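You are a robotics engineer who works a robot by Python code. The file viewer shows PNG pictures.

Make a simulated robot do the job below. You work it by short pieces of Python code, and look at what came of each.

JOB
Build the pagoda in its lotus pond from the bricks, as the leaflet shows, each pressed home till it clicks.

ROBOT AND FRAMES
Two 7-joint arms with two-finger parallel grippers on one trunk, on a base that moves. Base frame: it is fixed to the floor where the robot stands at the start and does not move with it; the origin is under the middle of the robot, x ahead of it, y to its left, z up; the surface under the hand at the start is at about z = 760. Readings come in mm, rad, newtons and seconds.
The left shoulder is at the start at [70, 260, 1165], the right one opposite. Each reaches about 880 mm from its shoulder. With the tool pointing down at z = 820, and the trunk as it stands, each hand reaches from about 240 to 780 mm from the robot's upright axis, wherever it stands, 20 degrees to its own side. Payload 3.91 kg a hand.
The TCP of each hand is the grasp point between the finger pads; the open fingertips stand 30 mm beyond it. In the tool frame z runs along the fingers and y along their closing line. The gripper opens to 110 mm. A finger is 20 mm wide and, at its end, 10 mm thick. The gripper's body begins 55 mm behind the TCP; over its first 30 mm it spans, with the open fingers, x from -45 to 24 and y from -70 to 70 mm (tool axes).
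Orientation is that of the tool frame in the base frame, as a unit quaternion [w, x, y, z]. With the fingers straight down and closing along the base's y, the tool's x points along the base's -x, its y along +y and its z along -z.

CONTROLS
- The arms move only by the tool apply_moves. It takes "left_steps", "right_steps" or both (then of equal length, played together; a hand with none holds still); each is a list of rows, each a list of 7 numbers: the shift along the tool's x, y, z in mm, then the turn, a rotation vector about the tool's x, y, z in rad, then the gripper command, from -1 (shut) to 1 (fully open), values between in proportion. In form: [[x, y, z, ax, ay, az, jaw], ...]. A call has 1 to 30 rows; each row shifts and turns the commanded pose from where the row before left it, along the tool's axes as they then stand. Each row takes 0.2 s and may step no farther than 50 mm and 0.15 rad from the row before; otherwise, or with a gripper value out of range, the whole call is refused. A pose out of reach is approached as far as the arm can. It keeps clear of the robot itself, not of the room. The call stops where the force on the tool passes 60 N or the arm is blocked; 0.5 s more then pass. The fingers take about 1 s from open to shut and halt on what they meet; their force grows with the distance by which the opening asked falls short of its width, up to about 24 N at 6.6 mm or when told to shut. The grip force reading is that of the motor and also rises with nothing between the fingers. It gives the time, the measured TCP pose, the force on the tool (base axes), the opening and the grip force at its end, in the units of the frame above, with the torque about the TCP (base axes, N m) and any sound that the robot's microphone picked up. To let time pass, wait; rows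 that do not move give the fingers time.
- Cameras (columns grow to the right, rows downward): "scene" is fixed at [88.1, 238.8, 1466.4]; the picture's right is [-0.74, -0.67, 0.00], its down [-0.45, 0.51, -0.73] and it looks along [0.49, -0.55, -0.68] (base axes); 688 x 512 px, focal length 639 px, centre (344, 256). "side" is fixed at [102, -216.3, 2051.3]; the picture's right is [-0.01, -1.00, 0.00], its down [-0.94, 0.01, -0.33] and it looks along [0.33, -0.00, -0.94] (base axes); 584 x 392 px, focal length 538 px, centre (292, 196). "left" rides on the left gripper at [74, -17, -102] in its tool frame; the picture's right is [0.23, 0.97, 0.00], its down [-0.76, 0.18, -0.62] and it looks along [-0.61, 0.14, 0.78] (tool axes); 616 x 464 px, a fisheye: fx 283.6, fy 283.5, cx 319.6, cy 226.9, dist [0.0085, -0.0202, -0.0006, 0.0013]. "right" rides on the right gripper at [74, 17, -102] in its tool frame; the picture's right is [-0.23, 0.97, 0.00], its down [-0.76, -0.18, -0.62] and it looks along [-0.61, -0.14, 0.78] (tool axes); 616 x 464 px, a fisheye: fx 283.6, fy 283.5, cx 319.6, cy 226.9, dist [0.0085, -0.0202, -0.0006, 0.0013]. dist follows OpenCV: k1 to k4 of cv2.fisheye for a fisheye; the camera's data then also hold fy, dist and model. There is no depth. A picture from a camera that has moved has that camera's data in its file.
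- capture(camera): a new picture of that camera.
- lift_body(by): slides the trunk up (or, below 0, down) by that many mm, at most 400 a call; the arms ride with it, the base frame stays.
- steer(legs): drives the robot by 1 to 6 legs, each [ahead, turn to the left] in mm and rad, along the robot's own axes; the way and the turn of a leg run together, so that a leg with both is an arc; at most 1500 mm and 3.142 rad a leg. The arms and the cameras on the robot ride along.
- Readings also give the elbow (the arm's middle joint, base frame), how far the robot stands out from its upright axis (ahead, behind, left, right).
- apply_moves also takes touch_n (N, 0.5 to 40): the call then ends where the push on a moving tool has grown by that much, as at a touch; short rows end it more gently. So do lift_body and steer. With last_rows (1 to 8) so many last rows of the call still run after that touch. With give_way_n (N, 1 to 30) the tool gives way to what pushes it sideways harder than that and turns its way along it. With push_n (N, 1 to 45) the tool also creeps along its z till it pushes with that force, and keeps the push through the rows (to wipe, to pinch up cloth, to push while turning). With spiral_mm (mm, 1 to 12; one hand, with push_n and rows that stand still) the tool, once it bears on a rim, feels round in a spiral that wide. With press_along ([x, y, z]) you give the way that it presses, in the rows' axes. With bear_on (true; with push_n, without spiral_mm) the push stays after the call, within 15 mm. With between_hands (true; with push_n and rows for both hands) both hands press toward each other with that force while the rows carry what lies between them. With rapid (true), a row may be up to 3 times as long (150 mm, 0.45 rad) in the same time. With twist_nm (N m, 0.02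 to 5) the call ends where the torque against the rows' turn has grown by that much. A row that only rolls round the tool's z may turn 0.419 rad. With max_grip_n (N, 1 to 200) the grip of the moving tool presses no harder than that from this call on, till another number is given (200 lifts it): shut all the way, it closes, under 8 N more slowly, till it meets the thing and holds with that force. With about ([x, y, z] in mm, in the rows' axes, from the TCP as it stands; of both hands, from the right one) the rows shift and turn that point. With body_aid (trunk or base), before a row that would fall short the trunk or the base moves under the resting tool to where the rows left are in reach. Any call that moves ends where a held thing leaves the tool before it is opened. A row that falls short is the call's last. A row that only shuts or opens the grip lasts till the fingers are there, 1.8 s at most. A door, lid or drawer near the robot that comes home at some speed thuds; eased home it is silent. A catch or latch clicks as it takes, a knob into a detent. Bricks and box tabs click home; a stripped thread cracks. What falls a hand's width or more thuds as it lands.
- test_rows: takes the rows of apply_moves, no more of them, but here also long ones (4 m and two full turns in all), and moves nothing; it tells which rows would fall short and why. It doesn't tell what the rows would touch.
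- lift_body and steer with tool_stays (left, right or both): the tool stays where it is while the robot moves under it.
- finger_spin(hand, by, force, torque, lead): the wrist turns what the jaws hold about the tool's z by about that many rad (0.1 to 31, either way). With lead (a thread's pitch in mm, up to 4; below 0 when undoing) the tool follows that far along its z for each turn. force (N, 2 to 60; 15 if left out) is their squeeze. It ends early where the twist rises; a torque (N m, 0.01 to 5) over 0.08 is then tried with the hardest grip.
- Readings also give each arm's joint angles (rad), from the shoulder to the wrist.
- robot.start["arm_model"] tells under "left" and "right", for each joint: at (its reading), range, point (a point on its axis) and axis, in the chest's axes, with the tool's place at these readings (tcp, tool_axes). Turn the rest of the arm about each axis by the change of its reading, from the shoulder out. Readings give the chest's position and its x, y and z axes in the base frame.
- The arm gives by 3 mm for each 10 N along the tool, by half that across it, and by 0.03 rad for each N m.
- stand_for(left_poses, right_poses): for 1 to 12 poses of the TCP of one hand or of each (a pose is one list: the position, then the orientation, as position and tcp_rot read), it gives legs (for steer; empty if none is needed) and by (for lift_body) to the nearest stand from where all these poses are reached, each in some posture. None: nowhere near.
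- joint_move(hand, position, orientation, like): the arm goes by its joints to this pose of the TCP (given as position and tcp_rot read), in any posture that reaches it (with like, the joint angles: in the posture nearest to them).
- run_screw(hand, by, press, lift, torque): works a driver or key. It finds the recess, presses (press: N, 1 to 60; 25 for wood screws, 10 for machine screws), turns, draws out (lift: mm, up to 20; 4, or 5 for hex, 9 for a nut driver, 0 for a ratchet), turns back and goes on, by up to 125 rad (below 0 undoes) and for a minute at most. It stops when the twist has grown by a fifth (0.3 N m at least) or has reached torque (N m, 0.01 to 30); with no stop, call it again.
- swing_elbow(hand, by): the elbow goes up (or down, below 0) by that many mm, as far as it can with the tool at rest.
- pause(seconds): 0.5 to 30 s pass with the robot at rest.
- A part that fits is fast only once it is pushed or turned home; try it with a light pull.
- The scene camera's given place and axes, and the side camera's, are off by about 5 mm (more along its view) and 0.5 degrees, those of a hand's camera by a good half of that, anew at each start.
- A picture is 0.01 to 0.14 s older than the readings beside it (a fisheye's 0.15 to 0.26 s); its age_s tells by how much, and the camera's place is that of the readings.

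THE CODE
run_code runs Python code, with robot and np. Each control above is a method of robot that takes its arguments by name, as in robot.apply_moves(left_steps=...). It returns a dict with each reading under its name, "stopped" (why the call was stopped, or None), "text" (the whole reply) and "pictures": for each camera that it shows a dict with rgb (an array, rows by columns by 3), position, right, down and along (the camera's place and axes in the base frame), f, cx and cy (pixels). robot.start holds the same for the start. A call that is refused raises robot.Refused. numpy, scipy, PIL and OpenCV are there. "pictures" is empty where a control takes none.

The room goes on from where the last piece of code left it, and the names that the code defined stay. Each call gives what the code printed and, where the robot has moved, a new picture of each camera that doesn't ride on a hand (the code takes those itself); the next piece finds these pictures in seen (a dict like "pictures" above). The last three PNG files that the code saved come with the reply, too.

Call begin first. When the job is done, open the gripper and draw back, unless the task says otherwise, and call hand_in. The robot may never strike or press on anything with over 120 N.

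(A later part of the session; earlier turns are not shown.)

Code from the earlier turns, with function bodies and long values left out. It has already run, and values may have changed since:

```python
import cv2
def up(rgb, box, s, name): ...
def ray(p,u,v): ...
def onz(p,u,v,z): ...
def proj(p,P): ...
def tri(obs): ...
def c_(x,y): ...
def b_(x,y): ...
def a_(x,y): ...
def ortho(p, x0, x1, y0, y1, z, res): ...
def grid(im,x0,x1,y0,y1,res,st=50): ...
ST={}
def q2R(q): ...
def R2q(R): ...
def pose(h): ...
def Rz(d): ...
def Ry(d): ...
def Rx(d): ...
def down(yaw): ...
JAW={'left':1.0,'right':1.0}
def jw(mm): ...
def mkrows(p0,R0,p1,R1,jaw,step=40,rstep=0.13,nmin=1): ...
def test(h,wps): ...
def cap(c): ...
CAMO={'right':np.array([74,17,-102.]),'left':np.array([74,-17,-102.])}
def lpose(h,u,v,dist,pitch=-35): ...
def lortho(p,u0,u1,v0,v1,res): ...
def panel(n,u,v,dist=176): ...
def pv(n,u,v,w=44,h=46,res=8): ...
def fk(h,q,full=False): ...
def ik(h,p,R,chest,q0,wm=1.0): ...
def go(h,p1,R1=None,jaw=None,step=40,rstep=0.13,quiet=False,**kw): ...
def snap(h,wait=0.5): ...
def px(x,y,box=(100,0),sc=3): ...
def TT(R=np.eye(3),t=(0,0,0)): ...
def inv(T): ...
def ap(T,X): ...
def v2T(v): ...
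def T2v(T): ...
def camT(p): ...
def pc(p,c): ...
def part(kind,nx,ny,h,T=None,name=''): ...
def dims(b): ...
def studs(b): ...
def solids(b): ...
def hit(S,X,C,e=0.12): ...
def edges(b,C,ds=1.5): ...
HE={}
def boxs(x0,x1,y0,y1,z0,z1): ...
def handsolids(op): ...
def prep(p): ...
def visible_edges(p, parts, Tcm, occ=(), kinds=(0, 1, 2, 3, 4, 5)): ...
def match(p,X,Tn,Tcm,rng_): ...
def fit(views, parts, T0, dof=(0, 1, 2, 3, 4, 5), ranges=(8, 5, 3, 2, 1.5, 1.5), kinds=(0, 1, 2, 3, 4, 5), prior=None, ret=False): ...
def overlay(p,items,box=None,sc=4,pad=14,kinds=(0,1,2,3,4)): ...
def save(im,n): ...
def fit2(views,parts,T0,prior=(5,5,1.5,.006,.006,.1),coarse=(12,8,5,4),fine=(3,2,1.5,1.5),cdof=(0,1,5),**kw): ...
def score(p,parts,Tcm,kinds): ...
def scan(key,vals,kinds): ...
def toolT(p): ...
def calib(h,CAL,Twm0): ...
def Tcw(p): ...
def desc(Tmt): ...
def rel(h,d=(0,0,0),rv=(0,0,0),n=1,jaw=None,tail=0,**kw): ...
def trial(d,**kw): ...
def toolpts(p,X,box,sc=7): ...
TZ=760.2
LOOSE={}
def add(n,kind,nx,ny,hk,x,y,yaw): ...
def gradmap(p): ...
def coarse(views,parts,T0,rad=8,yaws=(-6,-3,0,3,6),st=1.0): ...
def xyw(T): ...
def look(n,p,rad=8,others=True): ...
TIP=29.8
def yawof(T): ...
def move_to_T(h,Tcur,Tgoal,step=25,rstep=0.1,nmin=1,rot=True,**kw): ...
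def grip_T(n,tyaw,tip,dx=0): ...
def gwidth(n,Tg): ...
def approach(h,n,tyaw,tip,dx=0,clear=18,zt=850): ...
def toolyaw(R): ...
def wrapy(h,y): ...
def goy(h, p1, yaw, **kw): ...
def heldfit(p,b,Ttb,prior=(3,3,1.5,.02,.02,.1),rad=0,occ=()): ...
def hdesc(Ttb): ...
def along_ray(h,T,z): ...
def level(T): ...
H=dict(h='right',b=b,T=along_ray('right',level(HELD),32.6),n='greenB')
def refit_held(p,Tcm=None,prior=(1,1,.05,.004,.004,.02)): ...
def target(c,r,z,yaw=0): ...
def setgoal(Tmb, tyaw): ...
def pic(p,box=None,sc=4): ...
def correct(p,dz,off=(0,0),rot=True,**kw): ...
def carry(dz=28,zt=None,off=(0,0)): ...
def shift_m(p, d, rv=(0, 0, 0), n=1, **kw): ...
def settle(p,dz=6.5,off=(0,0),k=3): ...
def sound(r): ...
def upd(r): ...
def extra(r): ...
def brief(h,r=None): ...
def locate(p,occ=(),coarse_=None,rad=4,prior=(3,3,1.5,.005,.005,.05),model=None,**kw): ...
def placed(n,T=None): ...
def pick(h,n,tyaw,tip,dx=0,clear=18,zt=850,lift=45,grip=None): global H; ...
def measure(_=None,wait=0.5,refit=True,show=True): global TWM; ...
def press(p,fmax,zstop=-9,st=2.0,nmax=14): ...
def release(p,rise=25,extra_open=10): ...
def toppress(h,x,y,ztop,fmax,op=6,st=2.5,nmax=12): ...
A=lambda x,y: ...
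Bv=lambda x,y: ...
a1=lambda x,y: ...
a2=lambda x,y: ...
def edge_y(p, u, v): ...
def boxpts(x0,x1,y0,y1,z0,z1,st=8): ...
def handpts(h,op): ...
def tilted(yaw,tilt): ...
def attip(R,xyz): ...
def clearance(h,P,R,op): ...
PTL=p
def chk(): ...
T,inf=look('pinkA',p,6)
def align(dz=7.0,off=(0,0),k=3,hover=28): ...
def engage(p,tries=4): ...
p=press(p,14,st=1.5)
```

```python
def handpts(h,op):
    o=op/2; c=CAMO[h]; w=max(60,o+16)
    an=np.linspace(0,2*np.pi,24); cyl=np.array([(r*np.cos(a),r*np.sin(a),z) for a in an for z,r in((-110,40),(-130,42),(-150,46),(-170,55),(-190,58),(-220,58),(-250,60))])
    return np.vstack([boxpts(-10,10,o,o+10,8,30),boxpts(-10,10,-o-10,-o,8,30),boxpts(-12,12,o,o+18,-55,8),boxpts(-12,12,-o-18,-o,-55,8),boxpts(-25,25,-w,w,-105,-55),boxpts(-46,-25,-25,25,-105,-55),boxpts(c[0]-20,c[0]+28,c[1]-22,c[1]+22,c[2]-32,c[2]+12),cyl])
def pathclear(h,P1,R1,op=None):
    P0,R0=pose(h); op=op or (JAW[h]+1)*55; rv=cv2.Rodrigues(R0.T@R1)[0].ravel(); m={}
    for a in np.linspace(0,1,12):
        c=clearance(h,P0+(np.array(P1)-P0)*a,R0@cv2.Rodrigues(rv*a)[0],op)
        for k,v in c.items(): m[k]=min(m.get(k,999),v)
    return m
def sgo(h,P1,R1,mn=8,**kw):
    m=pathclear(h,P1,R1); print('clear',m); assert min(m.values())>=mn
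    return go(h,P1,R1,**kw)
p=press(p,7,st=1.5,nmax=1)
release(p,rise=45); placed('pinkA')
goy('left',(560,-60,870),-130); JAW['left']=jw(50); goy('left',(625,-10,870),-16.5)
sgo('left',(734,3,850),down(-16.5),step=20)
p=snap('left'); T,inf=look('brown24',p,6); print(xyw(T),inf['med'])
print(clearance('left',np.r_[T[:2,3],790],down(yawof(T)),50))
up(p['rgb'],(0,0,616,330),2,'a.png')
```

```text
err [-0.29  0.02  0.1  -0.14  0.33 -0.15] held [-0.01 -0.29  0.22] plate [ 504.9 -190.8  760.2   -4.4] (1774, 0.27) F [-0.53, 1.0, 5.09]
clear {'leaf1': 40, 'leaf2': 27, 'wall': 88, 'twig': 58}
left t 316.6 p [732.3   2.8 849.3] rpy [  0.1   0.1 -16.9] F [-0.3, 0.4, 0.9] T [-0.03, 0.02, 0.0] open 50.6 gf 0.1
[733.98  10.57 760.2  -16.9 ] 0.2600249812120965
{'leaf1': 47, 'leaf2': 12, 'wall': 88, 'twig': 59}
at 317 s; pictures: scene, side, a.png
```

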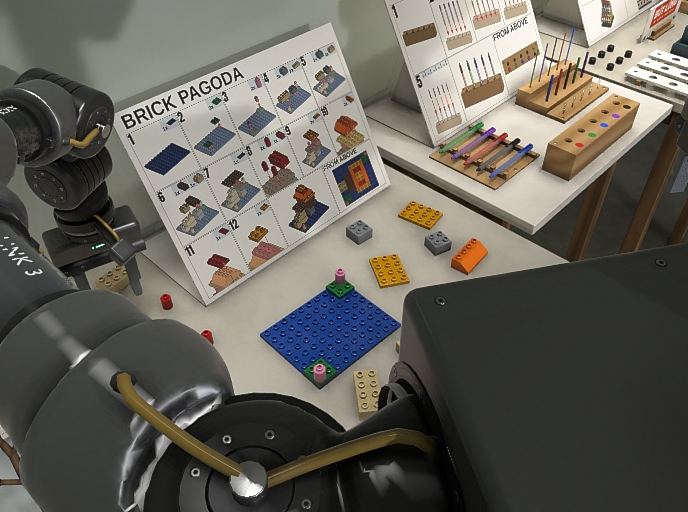

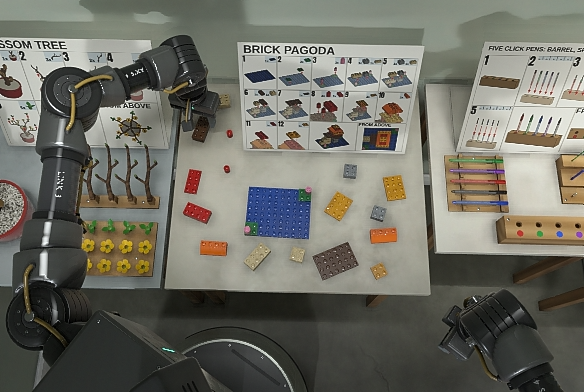

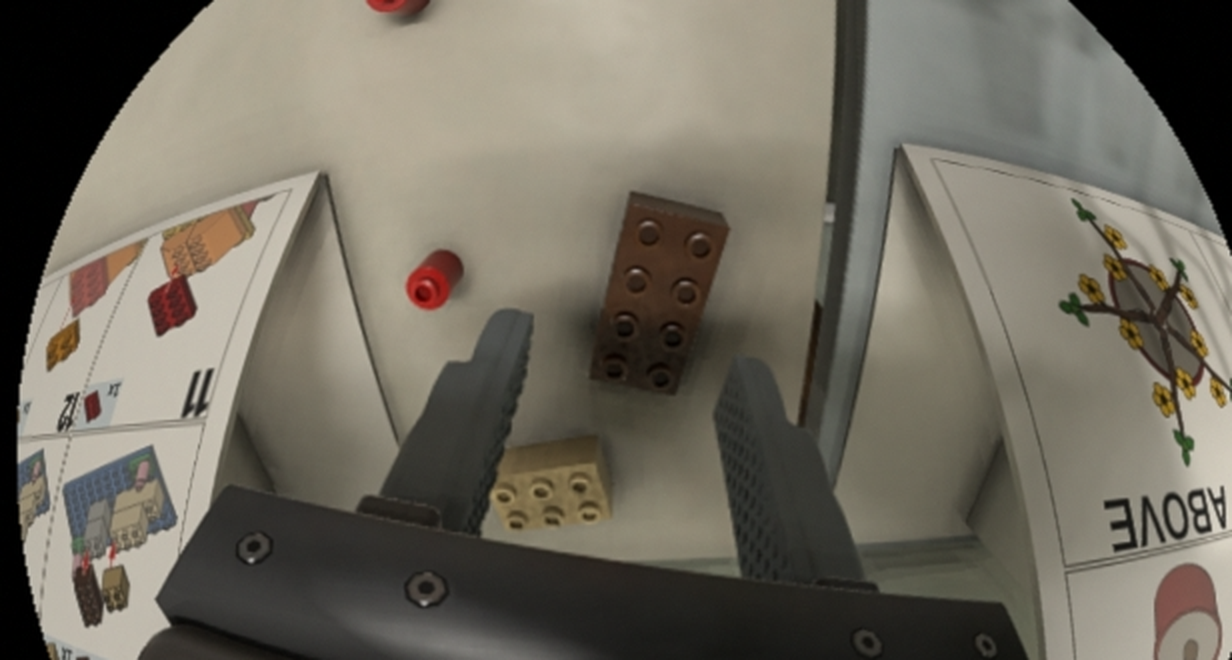

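```python
for n in ('rrA','tan23'):
    T,inf=look(n,p,7); print(n,xyw(T),inf['n'],round(inf['med'],2))
def fetch_grip(h,n,R,off=(0,0,0),tip=6,op=50):
    # off: in the tool's level axes
    JAW[h]=jw(op); yw=toolyaw(R); c=LOOSE[n]['T'][:3,3]+Rz(yw)@np.array(off,float)
    sgo(h,attip(R,c+[0,0,32]),R,step=15,quiet=True)
    p=snap(h); T,inf=look(n,p,4); print(n,xyw(T),round(inf['med'],2)); c=T[:3,3]+Rz(yw)@np.array(off,float)
    Tg=TT(R,attip(R,c+[0,0,tip])); print(clearance(h,Tg[:3,3],R,op))
    r=move_to_T(h,toolT(p),Tg,step=5,touch_n=4); assert not r['stopped']
    p=snap(h); T,inf=look(n,p,3); print(n,xyw(T),round(inf['med'],2),'tip at',(ap(toolT(p),[0,0,TIP])-T[:3,3]).round(1))
    return p
def shut_lift(h,n,p,lift=30):
    rel(h,jaw=-1,tail=2); brief(h); p=snap(h); T,inf=look(n,p,5); Ttb=inv(toolT(p))@T
    P,R=pose(h); rel(h,R.T@[0,0,lift],n=3); brief(h)
    return Ttb
def setdown(h,n,Ttb,xy,dyaw,zt=35,op_extra=12):
    P,R=pose(h); Tb=TT(R,P)@Ttb; Tn=TT(Rz(yawof(Tb)+dyaw),(xy[0],xy[1],TZ+zt)); Tg=Tn@inv(Ttb)
    sgo(h,Tg[:3,3],Tg[:3,:3],step=25,quiet=True)
    R=Tg[:3,:3]; print(clearance(h,Tg[:3,3]-[0,0,zt],R,ST[h+'_opening']+op_extra))
    rel(h,R.T@[0,0,-(zt-7)],n=4); r=rel(h,R.T@[0,0,-14],n=14,touch_n=2.5); brief(h); assert r['stopped']
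    rel(h,jaw=jw(ST[h+'_opening']+op_extra),tail=2); rel(h,R.T@[0,0,45],n=4)
    Tn[2,3]=TZ; LOOSE[n]['T']=Tn; p=snap(h); T,inf=look(n,p,6); print(n,'now at',xyw(T),round(inf['med'],2)); return p
p=fetch_grip('left','brown24',down(-16.9),off=(0,-2,0),op=52)
Ttb=shut_lift('left','brown24',p,lift=45)
sgo('left',(620,-10,850),down(-17),step=20)
p=setdown('left','brown24',Ttb,(617,-145),-77,zt=45)
save(overlay(p,[([LOOSE['brown24']['b']],Tcw(p)@LOOSE['brown24']['T'],(0,255,255))],box=(60,0,560,300),sc=2.5),'a.png')
```

```text
rrA [719.99 -63.63 760.2    0.  ] 104 0.21
tan23 [816.11 -37.51 760.2    6.96] 230 0.25
clear {'leaf1': 40, 'leaf2': 17, 'wall': 88, 'twig': 66}
brown24 [734.03   9.56 760.2  -17.13] 0.32
{'leaf1': 44, 'leaf2': 15, 'wall': 88, 'twig': 61}
brown24 [734.81  10.46 760.2  -16.94] 0.35 tip at [-1.3 -3.   7. ]
left t 321.6 p [732.5   8.  796.7] rpy [ -0.2  -0.3 -16.8] F [0.6, 0.5, 0.7] T [0.0, 0.02, -0.03] open 30.7 gf 23.6
left t 323.2 p [733.3   7.1 840.7] rpy [ -0.2  -0.3 -16.8] F [0.1, 0.4, -0.4] T [0.0, 0.01, 0.0] open 30.7 gf 23.9
clear {'leaf1': 44, 'leaf2': 22, 'wall': 89, 'twig': 44}
left t 324.8 p [619.7 -10.8 851.6] rpy [ -0.3   0.2 -16.8] F [0.1, -0.4, 0.4] T [-0.02, -0.03, 0.03] open 30.7 gf 24.1
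clear {'leaf1': 51, 'leaf2': 96, 'wall': 198, 'twig': 45}
{'leaf1': 18, 'leaf2': 164, 'wall': 202, 'twig': 132}
   >> stopped in row 10 (left hand): touch
left t 331.3 p [ 618.6 -144.5  797. ] rpy [ -0.1  -0.1 -94. ] F [0.6, -0.7, 0.8] T [-0.03, 0.04, -0.01] open 30.7 gf 24.1
brown24 now at [ 617.65 -144.4   760.2   -94.19] 0.2
at 334 s; pictures: scene, side, a.png
```

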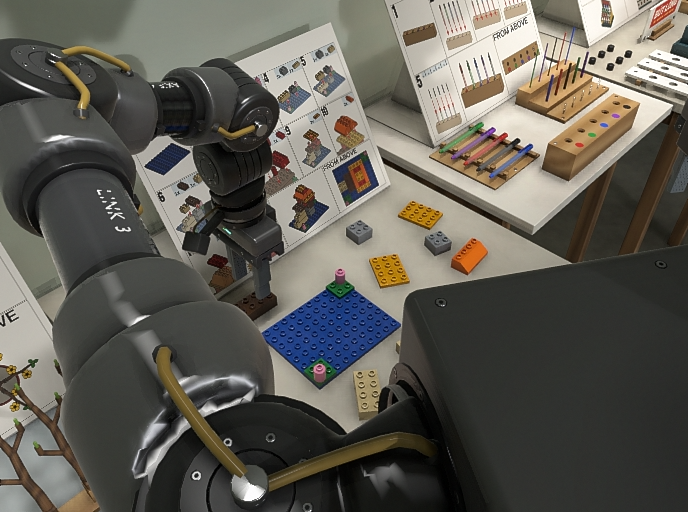

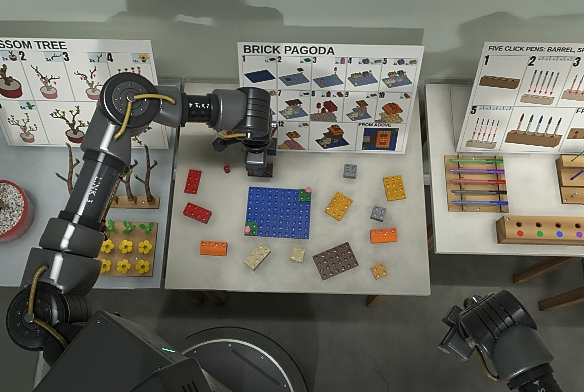

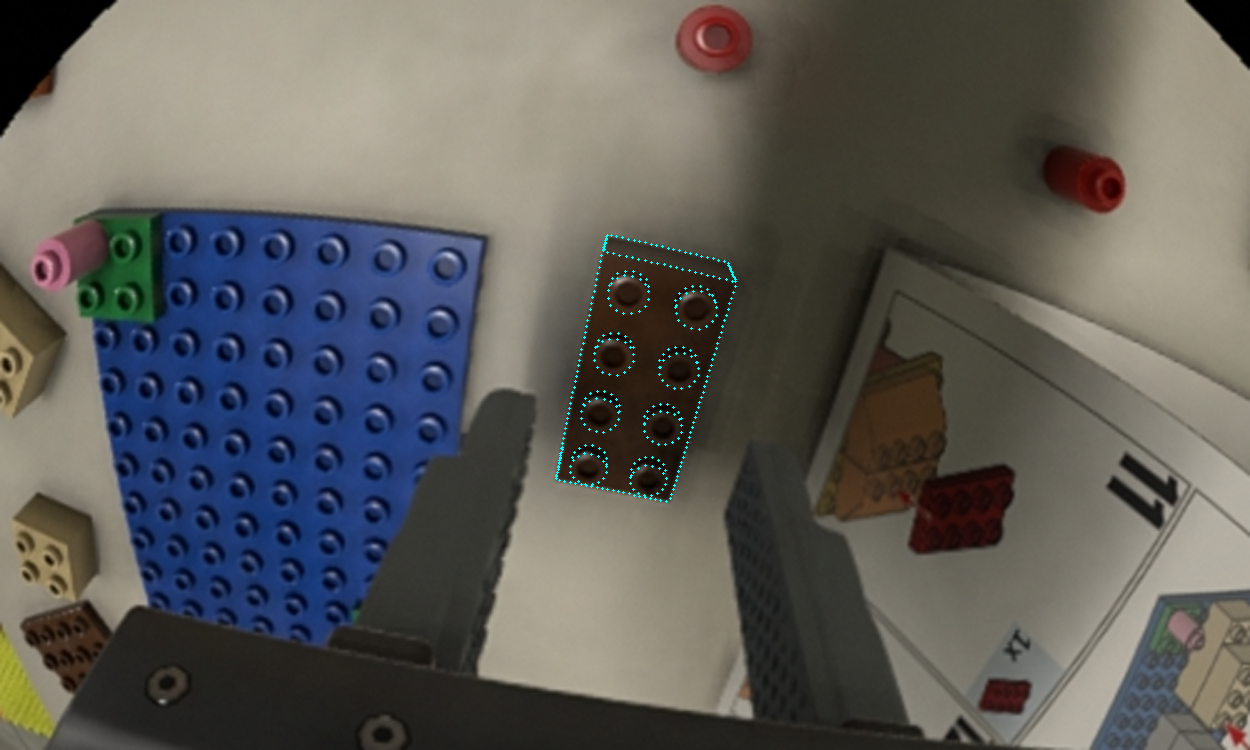

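```python
c=LOOSE['rrA']['T'][:3,3]
for yw,tl in ((-90,12),(-90,16),(-80,18),(-70,22)):
    R=tilted(yw,tl); print(yw,tl,clearance('left',attip(R,c+[0,0,7]),R,34),clearance('left',attip(R,c+[0,0,35]),R,34))
R=tilted(-80,18); JAW['left']=jw(34)
sgo('left',attip(R,(625,-58,815)),R,step=25,quiet=True)
sgo('left',attip(R,(720,-60,800)),R,step=20,quiet=True)
p=fetch_grip('left','rrA',R,tip=6.5,op=34)
save(overlay(p,[([LOOSE['rrA']['b']],Tcw(p)@LOOSE['rrA']['T'],(0,255,255))],box=(60,0,600,330),sc=2.5),'a.png')
```

```text
-90 12 {'leaf1': 11, 'leaf2': 27, 'wall': 102, 'twig': 64} {'leaf1': 11, 'leaf2': 34, 'wall': 102, 'twig': 69}
-90 16 {'leaf1': 17, 'leaf2': 19, 'wall': 102, 'twig': 55} {'leaf1': 17, 'leaf2': 26, 'wall': 102, 'twig': 61}
-80 18 {'leaf1': 20, 'leaf2': 28, 'wall': 103, 'twig': 46} {'leaf1': 23, 'leaf2': 39, 'wall': 103, 'twig': 53}
-70 22 {'leaf1': 23, 'leaf2': 43, 'wall': 108, 'twig': 35} {'leaf1': 22, 'leaf2': 55, 'wall': 108, 'twig': 41}
clear {'leaf1': 41, 'leaf2': 106, 'wall': 198, 'twig': 21}
clear {'leaf1': 27, 'leaf2': 40, 'wall': 103, 'twig': 21}
clear {'leaf1': 22, 'leaf2': 38, 'wall': 103, 'twig': 52}
rrA [720.42 -64.68 760.2    0.  ] 0.25
{'leaf1': 19, 'leaf2': 28, 'wall': 102, 'twig': 47}
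rrA [719.99 -63.69 760.2    0.  ] 0.27 tip at [-1.1  1.7  6.1]
at 340 s; pictures: scene, side, a.png
```

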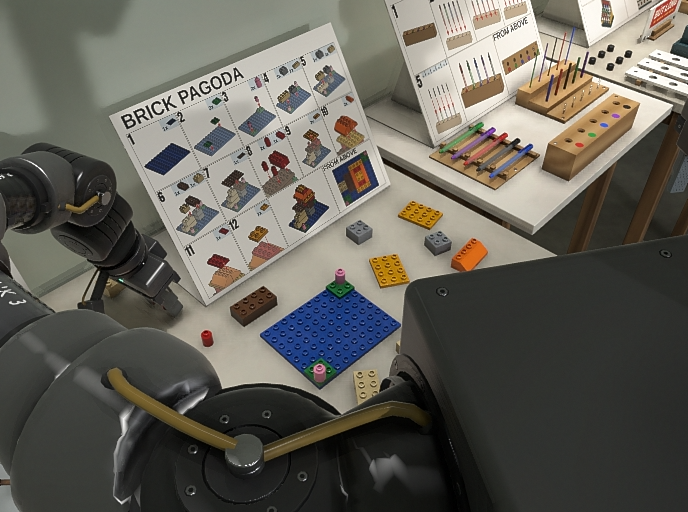

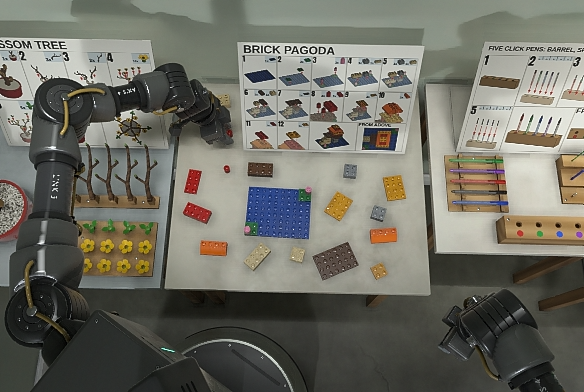

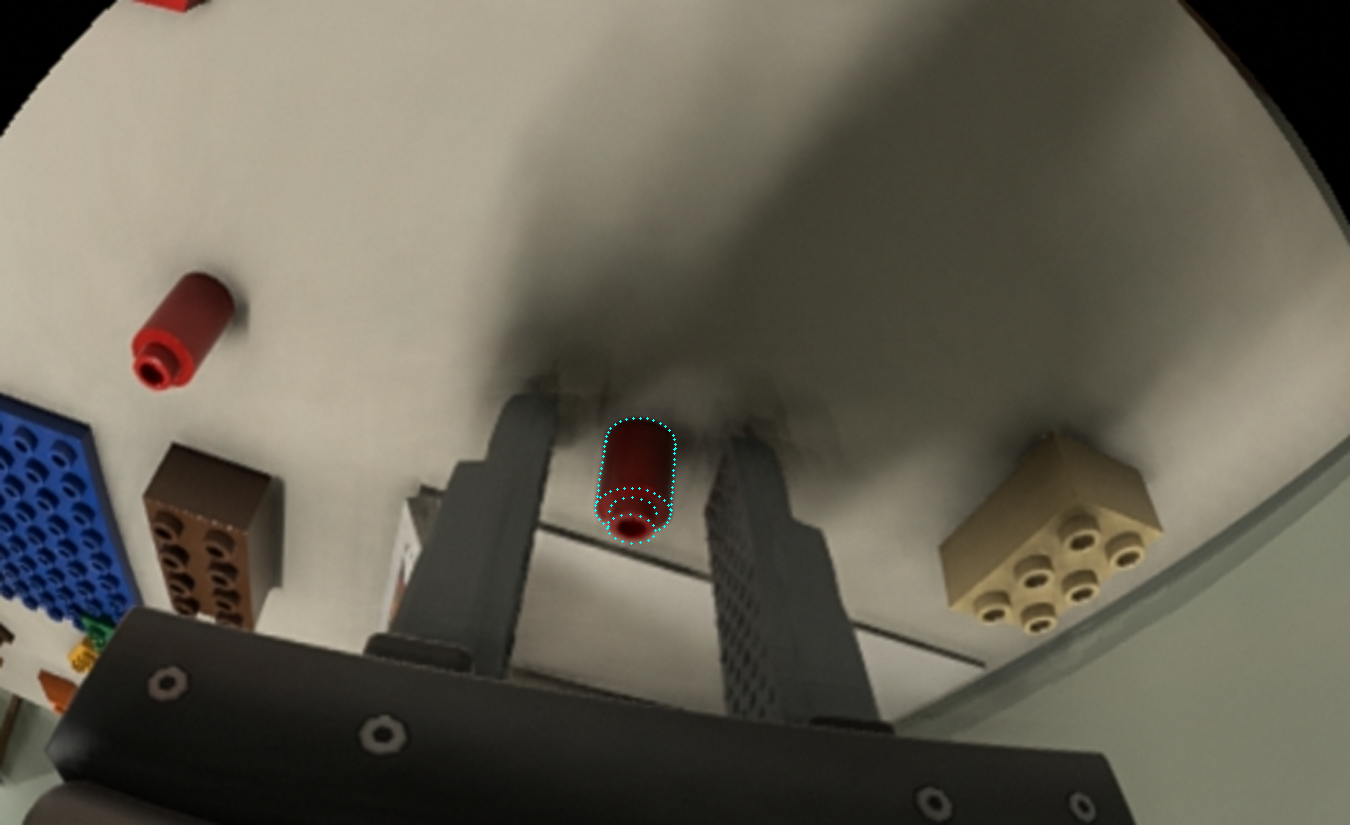

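```python
Ttb=shut_lift('left','rrA',p,lift=45)
p=setdown('left','rrA',Ttb,(535,-68),0,zt=45)
save(overlay(p,[([LOOSE['rrA']['b']],Tcw(p)@LOOSE['rrA']['T'],(0,255,255))],box=(60,0,600,330),sc=2),'a.png')
c=LOOSE['tan23']['T'][:3,3]
for tl,off,op in ((6,20,98),(6,14,86),(4,14,86),(8,14,86)):
    R=tilted(6,tl); P=attip(R,c+Rz(7)@[0,off,6]); hd=-np.degrees(ST['robot x, y, heading'][2])
    q,e,mg=ik('left',Rz(hd)@P,Rz(hd)@R,np.array([0,0,1165.]),np.array(ST['left_joint angles'])*[1,1,1,1,1,1,0]+[0,0,0,0,0,0,2.5],wm=3)
    print(tl,off,op,clearance('left',P,R,op),q.round(2),round(e,1),round(mg,2))
```

```text
left t 341.2 p [716.9 -53.5 794.3] rpy [ -0.2 -18.1 -80.3] F [0.5, -0.2, -0.7] T [0.03, -0.03, -0.01] open 14.4 gf 23.6
left t 342.8 p [716.2 -53.6 841. ] rpy [ -0.2 -18.1 -80.3] F [0.8, -0.3, -0.7] T [0.05, -0.01, 0.01] open 14.4 gf 23.4
clear {'leaf1': 26, 'leaf2': 47, 'wall': 105, 'twig': 25}
{'leaf1': 111, 'leaf2': 149, 'wall': 287, 'twig': 76}
   >> stopped in row 8 (left hand): touch
left t 348.5 p [537.  -57.7 794.9] rpy [ -0.3 -18.  -80.3] F [0.3, -1.0, 1.1] T [0.01, 0.01, 0.03] open 14.4 gf 24.1
rrA now at [537.14 -67.88 760.2    0.01] 0.31
6 20 98 {'leaf1': 24, 'leaf2': 47, 'wall': 29, 'twig': 146} [ 1.46  0.41 -1.97  0.46 -1.19  0.27  2.43] 0.1 0.27
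6 14 86 {'leaf1': 18, 'leaf2': 56, 'wall': 28, 'twig': 153} [ 1.46  0.39 -2.04  0.44 -1.17  0.33  2.46] 0.2 0.3
4 14 86 {'leaf1': 19, 'leaf2': 55, 'wall': 25, 'twig': 157} [ 1.48  0.34 -2.28  0.41 -1.08  0.56  2.56] 0.3 0.29
8 14 86 {'leaf1': 18, 'leaf2': 57, 'wall': 31, 'twig': 150} [ 1.43  0.44 -1.79  0.49 -1.23  0.08  2.39] 0.1 0.24
at 351 s; pictures: scene, side, a.png
```

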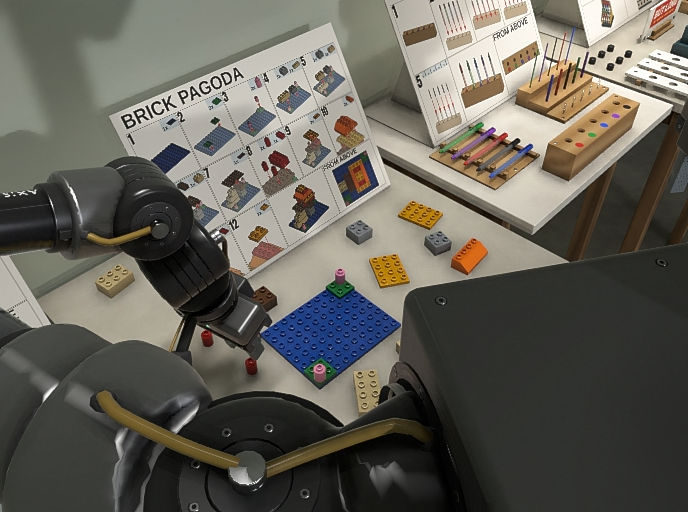

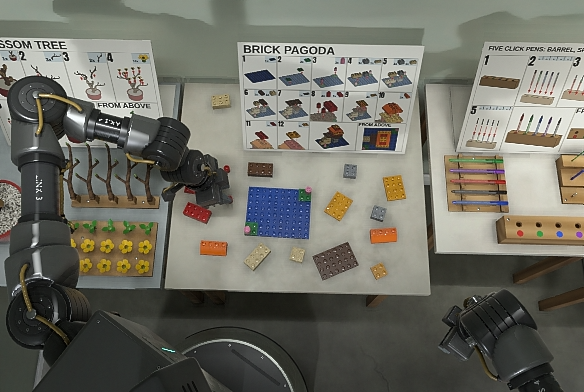

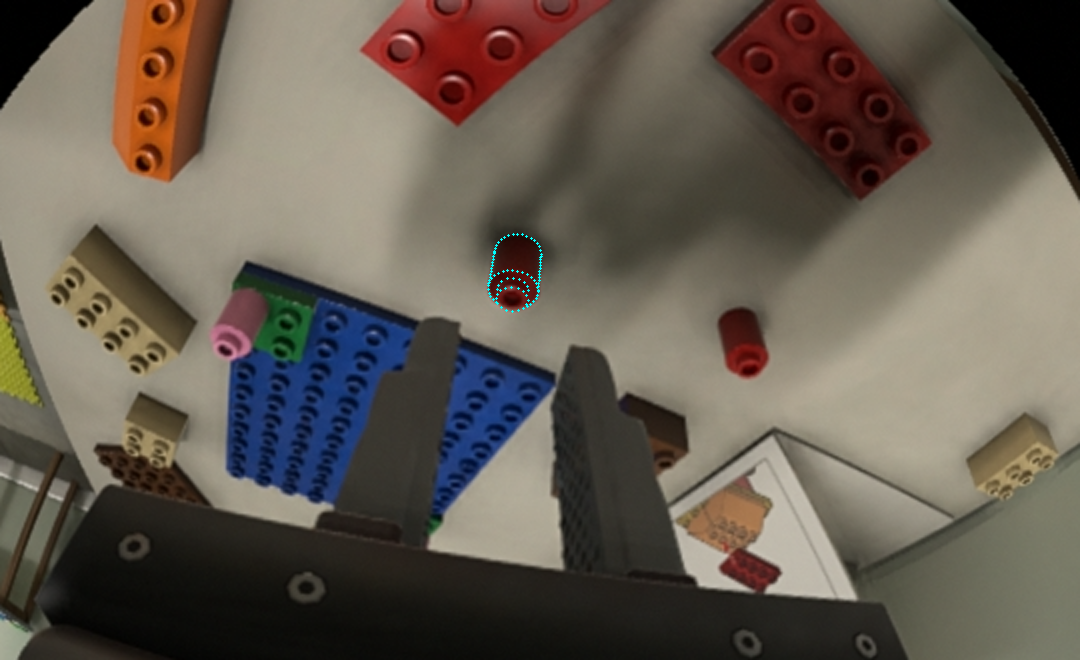

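```python
R=tilted(6,8); JAW['left']=jw(88)
sgo('left',attip(R,(640,-30,830)),R,step=25,quiet=True)
sgo('left',attip(R,(680,-10,820)),R,step=25,quiet=True)
sgo('left',attip(R,(812,-14,800)),R,step=15,touch_n=5)
print(ST['left_joint angles'],ST['left_elbow'])
p=fetch_grip('left','tan23',R,off=(0,14,0),tip=6,op=88)
save(overlay(p,[([LOOSE['tan23']['b']],Tcw(p)@LOOSE['tan23']['T'],(0,255,255))],box=(0,0,616,330),sc=2),'a.png')
```

```text
clear {'leaf1': 48, 'leaf2': 88, 'wall': 205, 'twig': 62}
   >> left hand out of reach, approached as far as the arm can: row 10 (row 10: joint 5, 7 at its end (1 is at the shoulder); short by 3.0 mm and 0.07 rad)
clear {'leaf1': 34, 'leaf2': 48, 'wall': 165, 'twig': 57}
   >> left hand out of reach, approached as far as the arm can: row 2 (row 2: joint 5, 7 at its end (1 is at the shoulder); short by 19.0 mm and 0.105 rad)
clear {'leaf1': 18, 'leaf2': 43, 'wall': 33, 'twig': 56}
left t 362.0 p [806.2 -16.4 828.4] rpy [-0.3 -8.   5.9] F [-0.5, -0.7, 0.0] T [-0.03, -0.01, 0.0] open 87.5 gf 0.0
[1.52, 0.548, -1.874, 0.749, -1.223, 0.096, 2.538] [581.9, 118.8, 1144.1]
clear {'leaf1': 19, 'leaf2': 46, 'wall': 31, 'twig': 145}
tan23 [817.09 -38.08 760.2    6.85] 0.25
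{'leaf1': 18, 'leaf2': 58, 'wall': 30, 'twig': 151}
tan23 [816.14 -38.04 760.2    6.9 ] 0.34 tip at [ 1.2 14.8  5.1]
at 366 s; pictures: scene, side, a.png
```

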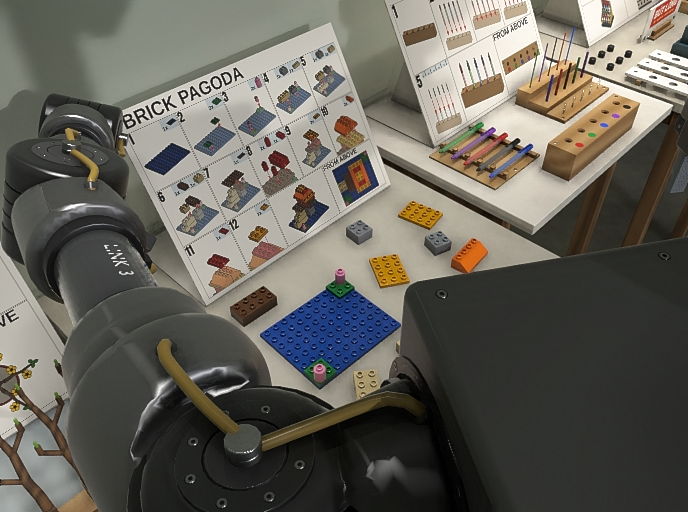

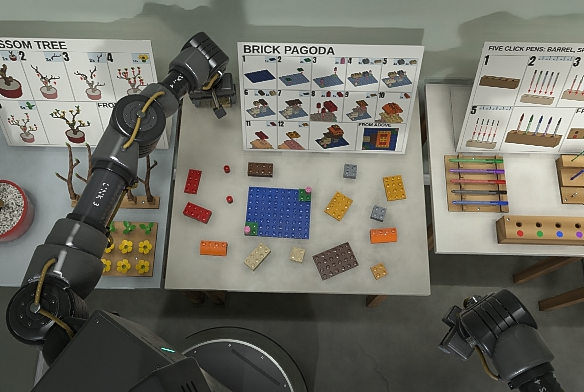

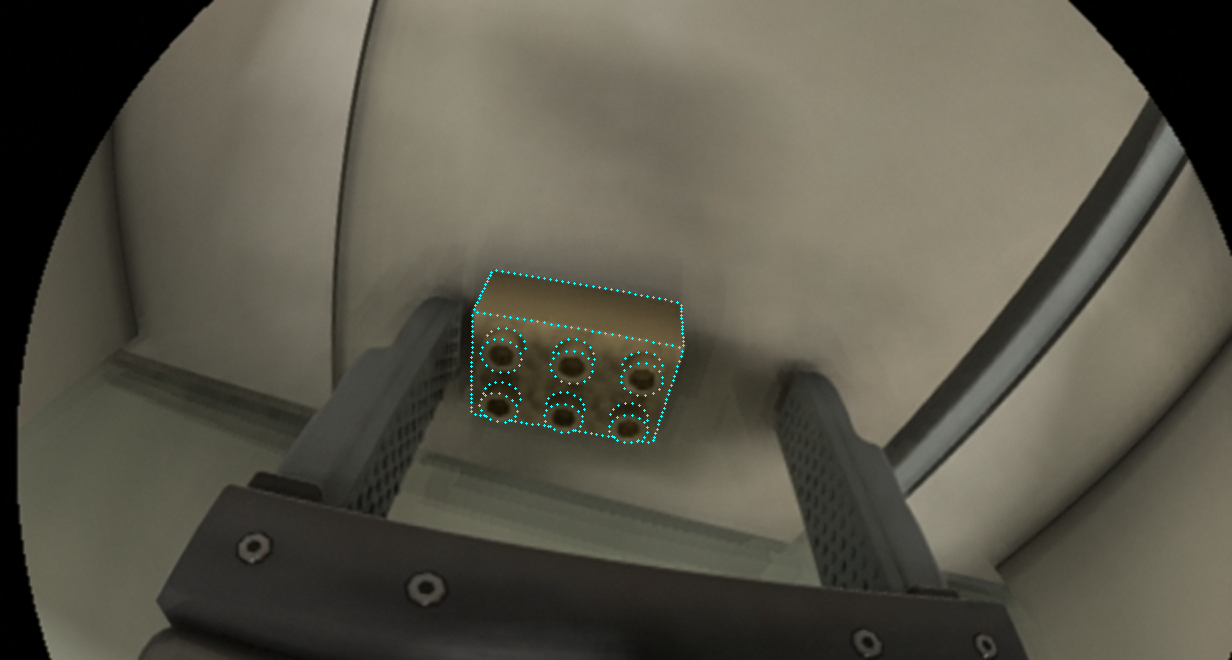

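```python
rows=[[0,0,0,0,0,0,jw(w)] for w in np.arange(84,47,-4)]
upd(robot.apply_moves(left_steps=rows)); JAW['left']=jw(48)
LOOSE['tan23']['T']=LOOSE['tan23']['T']@TT(t=(0,14,0))
Ttb=shut_lift('left','tan23',p,lift=40)
sgo('left',attip(R,(780,-10,808)),R,step=15,quiet=True)
R2=tilted(-12,8)
sgo('left',attip(R2,(700,-10,815)),R2,step=20,quiet=True)
sgo('left',attip(R2,(620,-20,820)),R2,step=20,quiet=True)
p=setdown('left','tan23',Ttb,(610,-232),-17,zt=50)
save(overlay(p,[([LOOSE['tan23']['b']],Tcw(p)@LOOSE['tan23']['T'],(0,255,255))],box=(0,0,616,330),sc=2),'a.png')
```

```text
left t 368.9 p [812.3 -23.5 795.2] rpy [ 0.3 -8.3  6. ] F [0.3, 0.5, -0.3] T [0.02, 0.01, 0.0] open 46.6 gf 23.3
left t 370.4 p [811.9 -22.6 834.2] rpy [ 0.3 -8.3  6. ] F [-0.4, 0.3, -0.1] T [0.05, -0.02, 0.01] open 46.6 gf 23.3
clear {'leaf1': 19, 'leaf2': 37, 'wall': 30, 'twig': 118}
clear {'leaf1': 28, 'leaf2': 37, 'wall': 66, 'twig': 72}
clear {'leaf1': 46, 'leaf2': 50, 'wall': 142, 'twig': 47}
clear {'leaf1': 60, 'leaf2': 111, 'wall': 223, 'twig': 48}
{'leaf1': 26, 'leaf2': 268, 'wall': 229, 'twig': 251}
   >> stopped in row 10 (left hand): touch
left t 380.1 p [ 608.8 -229.   795.6] rpy [  0.4  -8.5 -29.1] F [-0.2, -0.5, 1.2] T [0.04, 0.0, -0.01] open 46.6 gf 23.0
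tan23 now at [ 610.92 -230.68  760.2   -29.03] 0.25
at 383 s; pictures: scene, side, a.png
```

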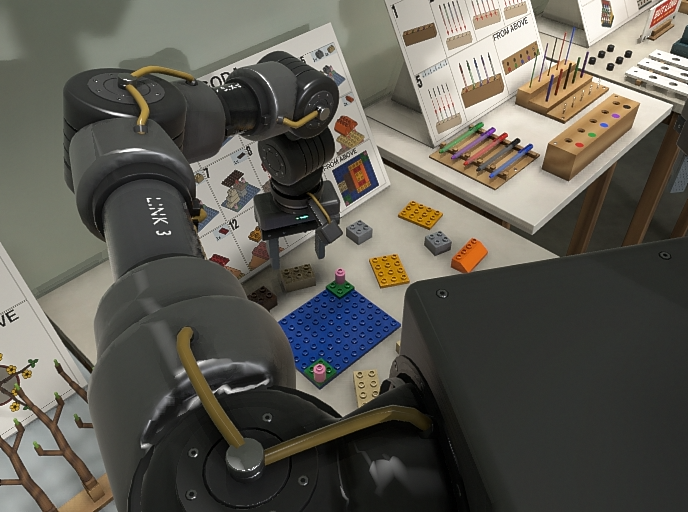

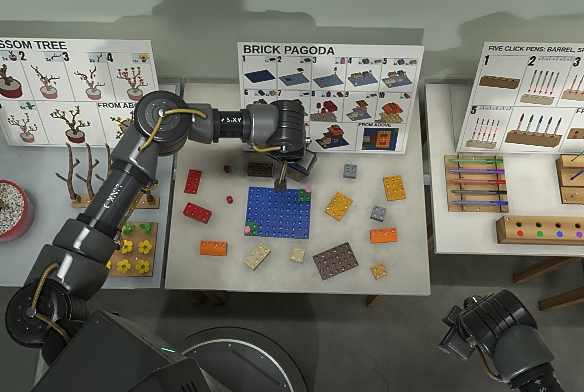

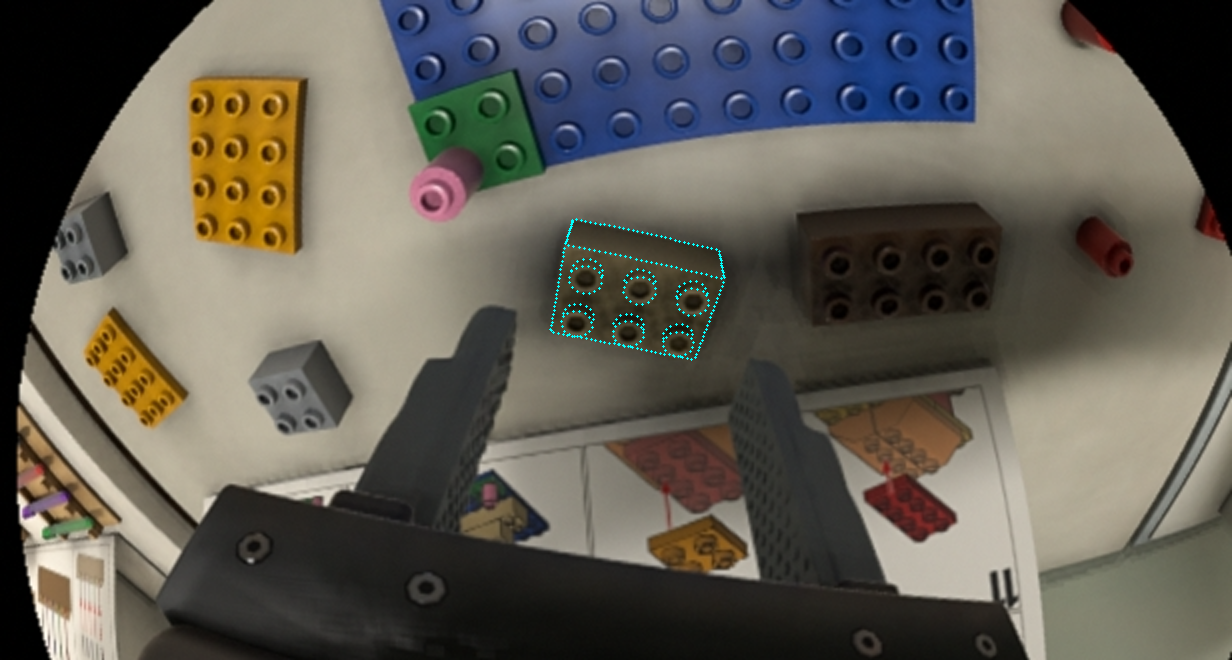

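```python
go('left',(570,-190,930),down(-45),quiet=True); go('left',(520,-120,1060),down(-60))
r=upd(robot.steer(legs=[[0,-ST['robot x, y, heading'][2]]])); extra(r); print(ST['robot x, y, heading'])
go('left',(440,260,1080),down(-30)); brief('right')
goy('right',(510,-170,880),86,jaw=jw(80)); p=snap('right'); Tmt=locate(p,rad=6); W=toolT(p)@inv(Tmt); print(xyw(W),p['inf'])
TWM=TT(Rz(yawof(W)),np.r_[W[:2,3],TZ])
save(pic(p,box=(60,0,560,300),sc=2.5),'a.png')
```

```text
left t 385.2 p [ 519.5 -118.7 1061.3] rpy [ -0.1   0.2 -59.9] F [0.3, 0.0, 0.3] T [0.0, -0.01, -0.02] open 58.8 gf 0.0
[0.8, 0.2, -0.034]
left t 388.4 p [ 438.7  263.6 1077.3] rpy [ -0.2  -0.3 -30.2] F [-0.2, 0.5, -0.6] T [-0.03, -0.04, 0.02] open 58.8 gf 0.1
right t 388.4 p [ 456.2 -343.8  980.5] rpy [-0.1 -0.1 84.5] F [0.1, -0.2, 0.0] T [-0.02, -0.02, 0.02] open 59.6 gf 0.1
[ 505.73 -189.59  760.34   -4.19] (3218, 0.28)
at 391 s; pictures: scene, side, a.png
```

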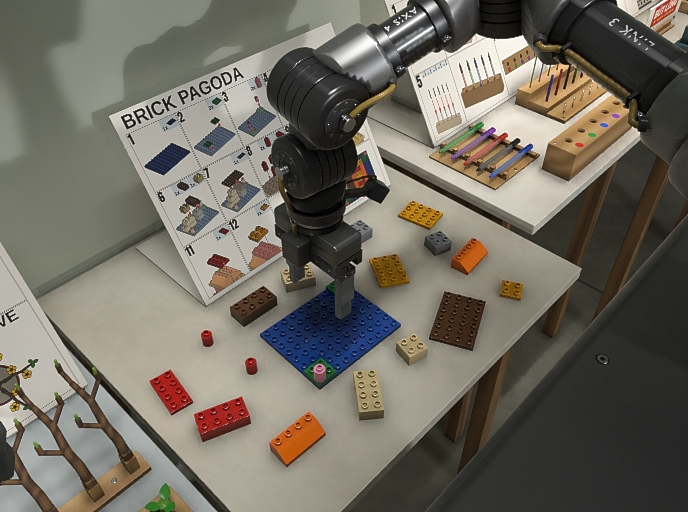

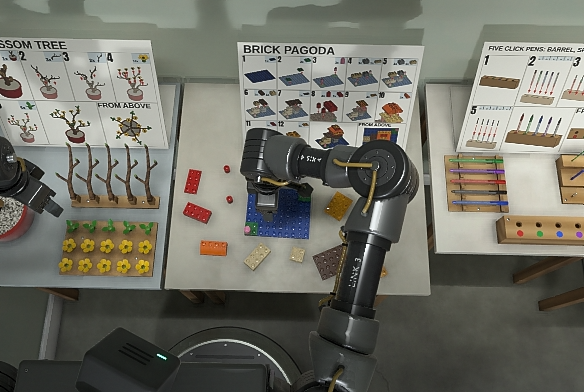

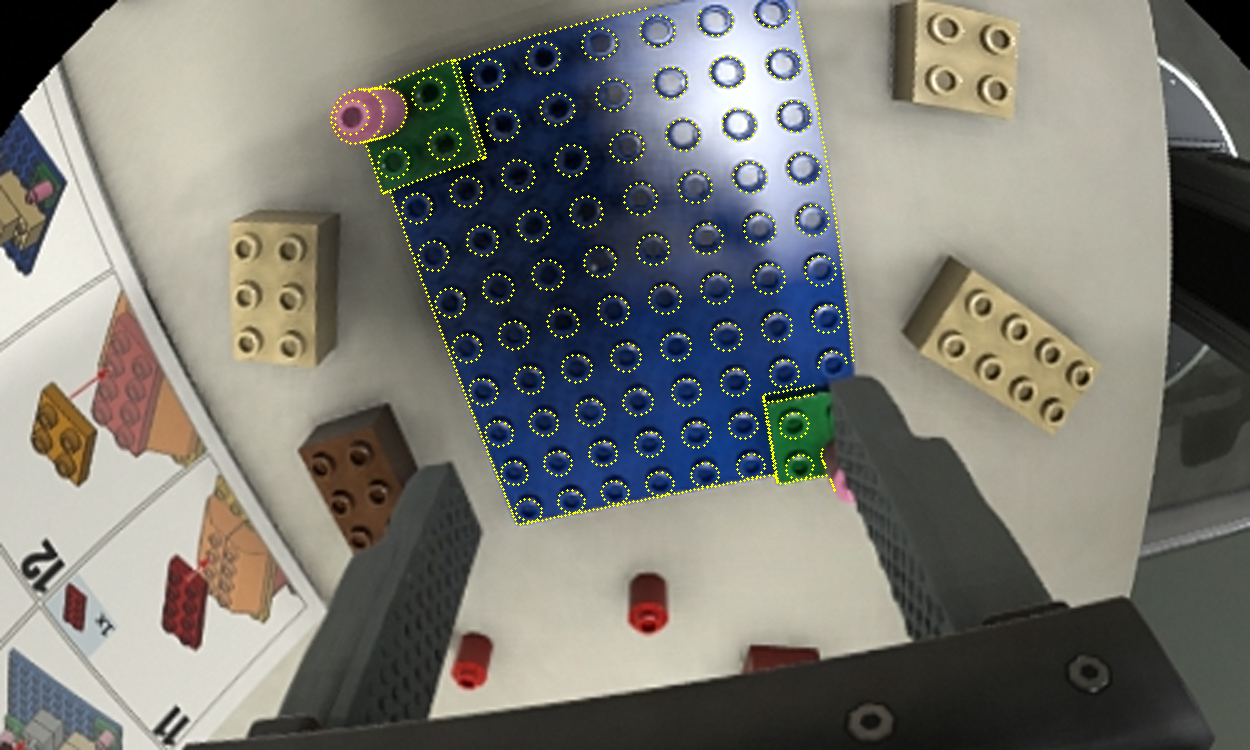

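```python
pick('right','greyB',70,7.5); save(H['pic'],'b.png')
setgoal(target(5.5,3.5,6.4),90)
p=align(); save(pic(p,box=(130,0,530,290),sc=3),'a.png')
```

```text
greyB seen [ 496.19 -440.59  760.2   -19.53] 280 0.24
greyB seen [ 496.17 -440.91  760.2   -19.36] 291 0.26
err [-1.01  1.79 -1.15] [ 0.07  0.08 -0.26]
   >> stopped in row 8 (right hand): touch
touch 0.19 [-0.57  0.55 30.62 -0.3  -0.29  0.02] 0.24
up [ 0.37 -0.56 38.18 -0.23 -0.44 -0.48] 0.22 rise by fit 7.56 by reading 7.69
lifted [ 0.07 -0.65 38.34  0.23 -0.34 -0.47] 0.26 open 30.8
held [ 0.63 -0.41 37.45  0.01 -0.02 -0.1 ] 0.35
tool yaw in model 90.1
err [ 1.71 -1.22 28.84 -0.38 -0.25 -0.11] held [ 0.69 -0.36 -0.52] plate [ 504.8 -190.4  759.7   -4.3] (1874, 0.3) F [-0.02, 0.3, 0.31]
err [-0.94 -1.   10.94  0.03  0.07 -0.21] held [ 0.67 -0.29 -0.6 ] plate [ 504.8 -189.8  760.3   -4.3] (1782, 0.33) F [-0.15, -0.21, 0.03]
err [ 0.6   0.54  8.01  0.08  0.05 -0.73] held [ 0.64 -0.33 -0.59] plate [ 505.4 -189.8  759.7   -4.2] (1795, 0.33) F [0.38, -0.16, -0.1]
err [-0.71  0.58  6.72  0.08  0.12 -0.22] held [ 0.67 -0.34 -0.6 ] plate [ 505.8 -189.8  759.6   -4.4] (1770, 0.33) F [-0.31, 0.43, -0.36]
err [-0.66  0.62  6.74  0.09  0.11 -0.21] held [ 0.67 -0.35 -0.6 ] plate [ 505.8 -189.9  759.6   -4.4] (1776, 0.33) F [-0.01, 0.04, -0.13]
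mean err [-0.22  0.21 -0.09]
at 411 s; pictures: scene, side, b.png, a.png
```

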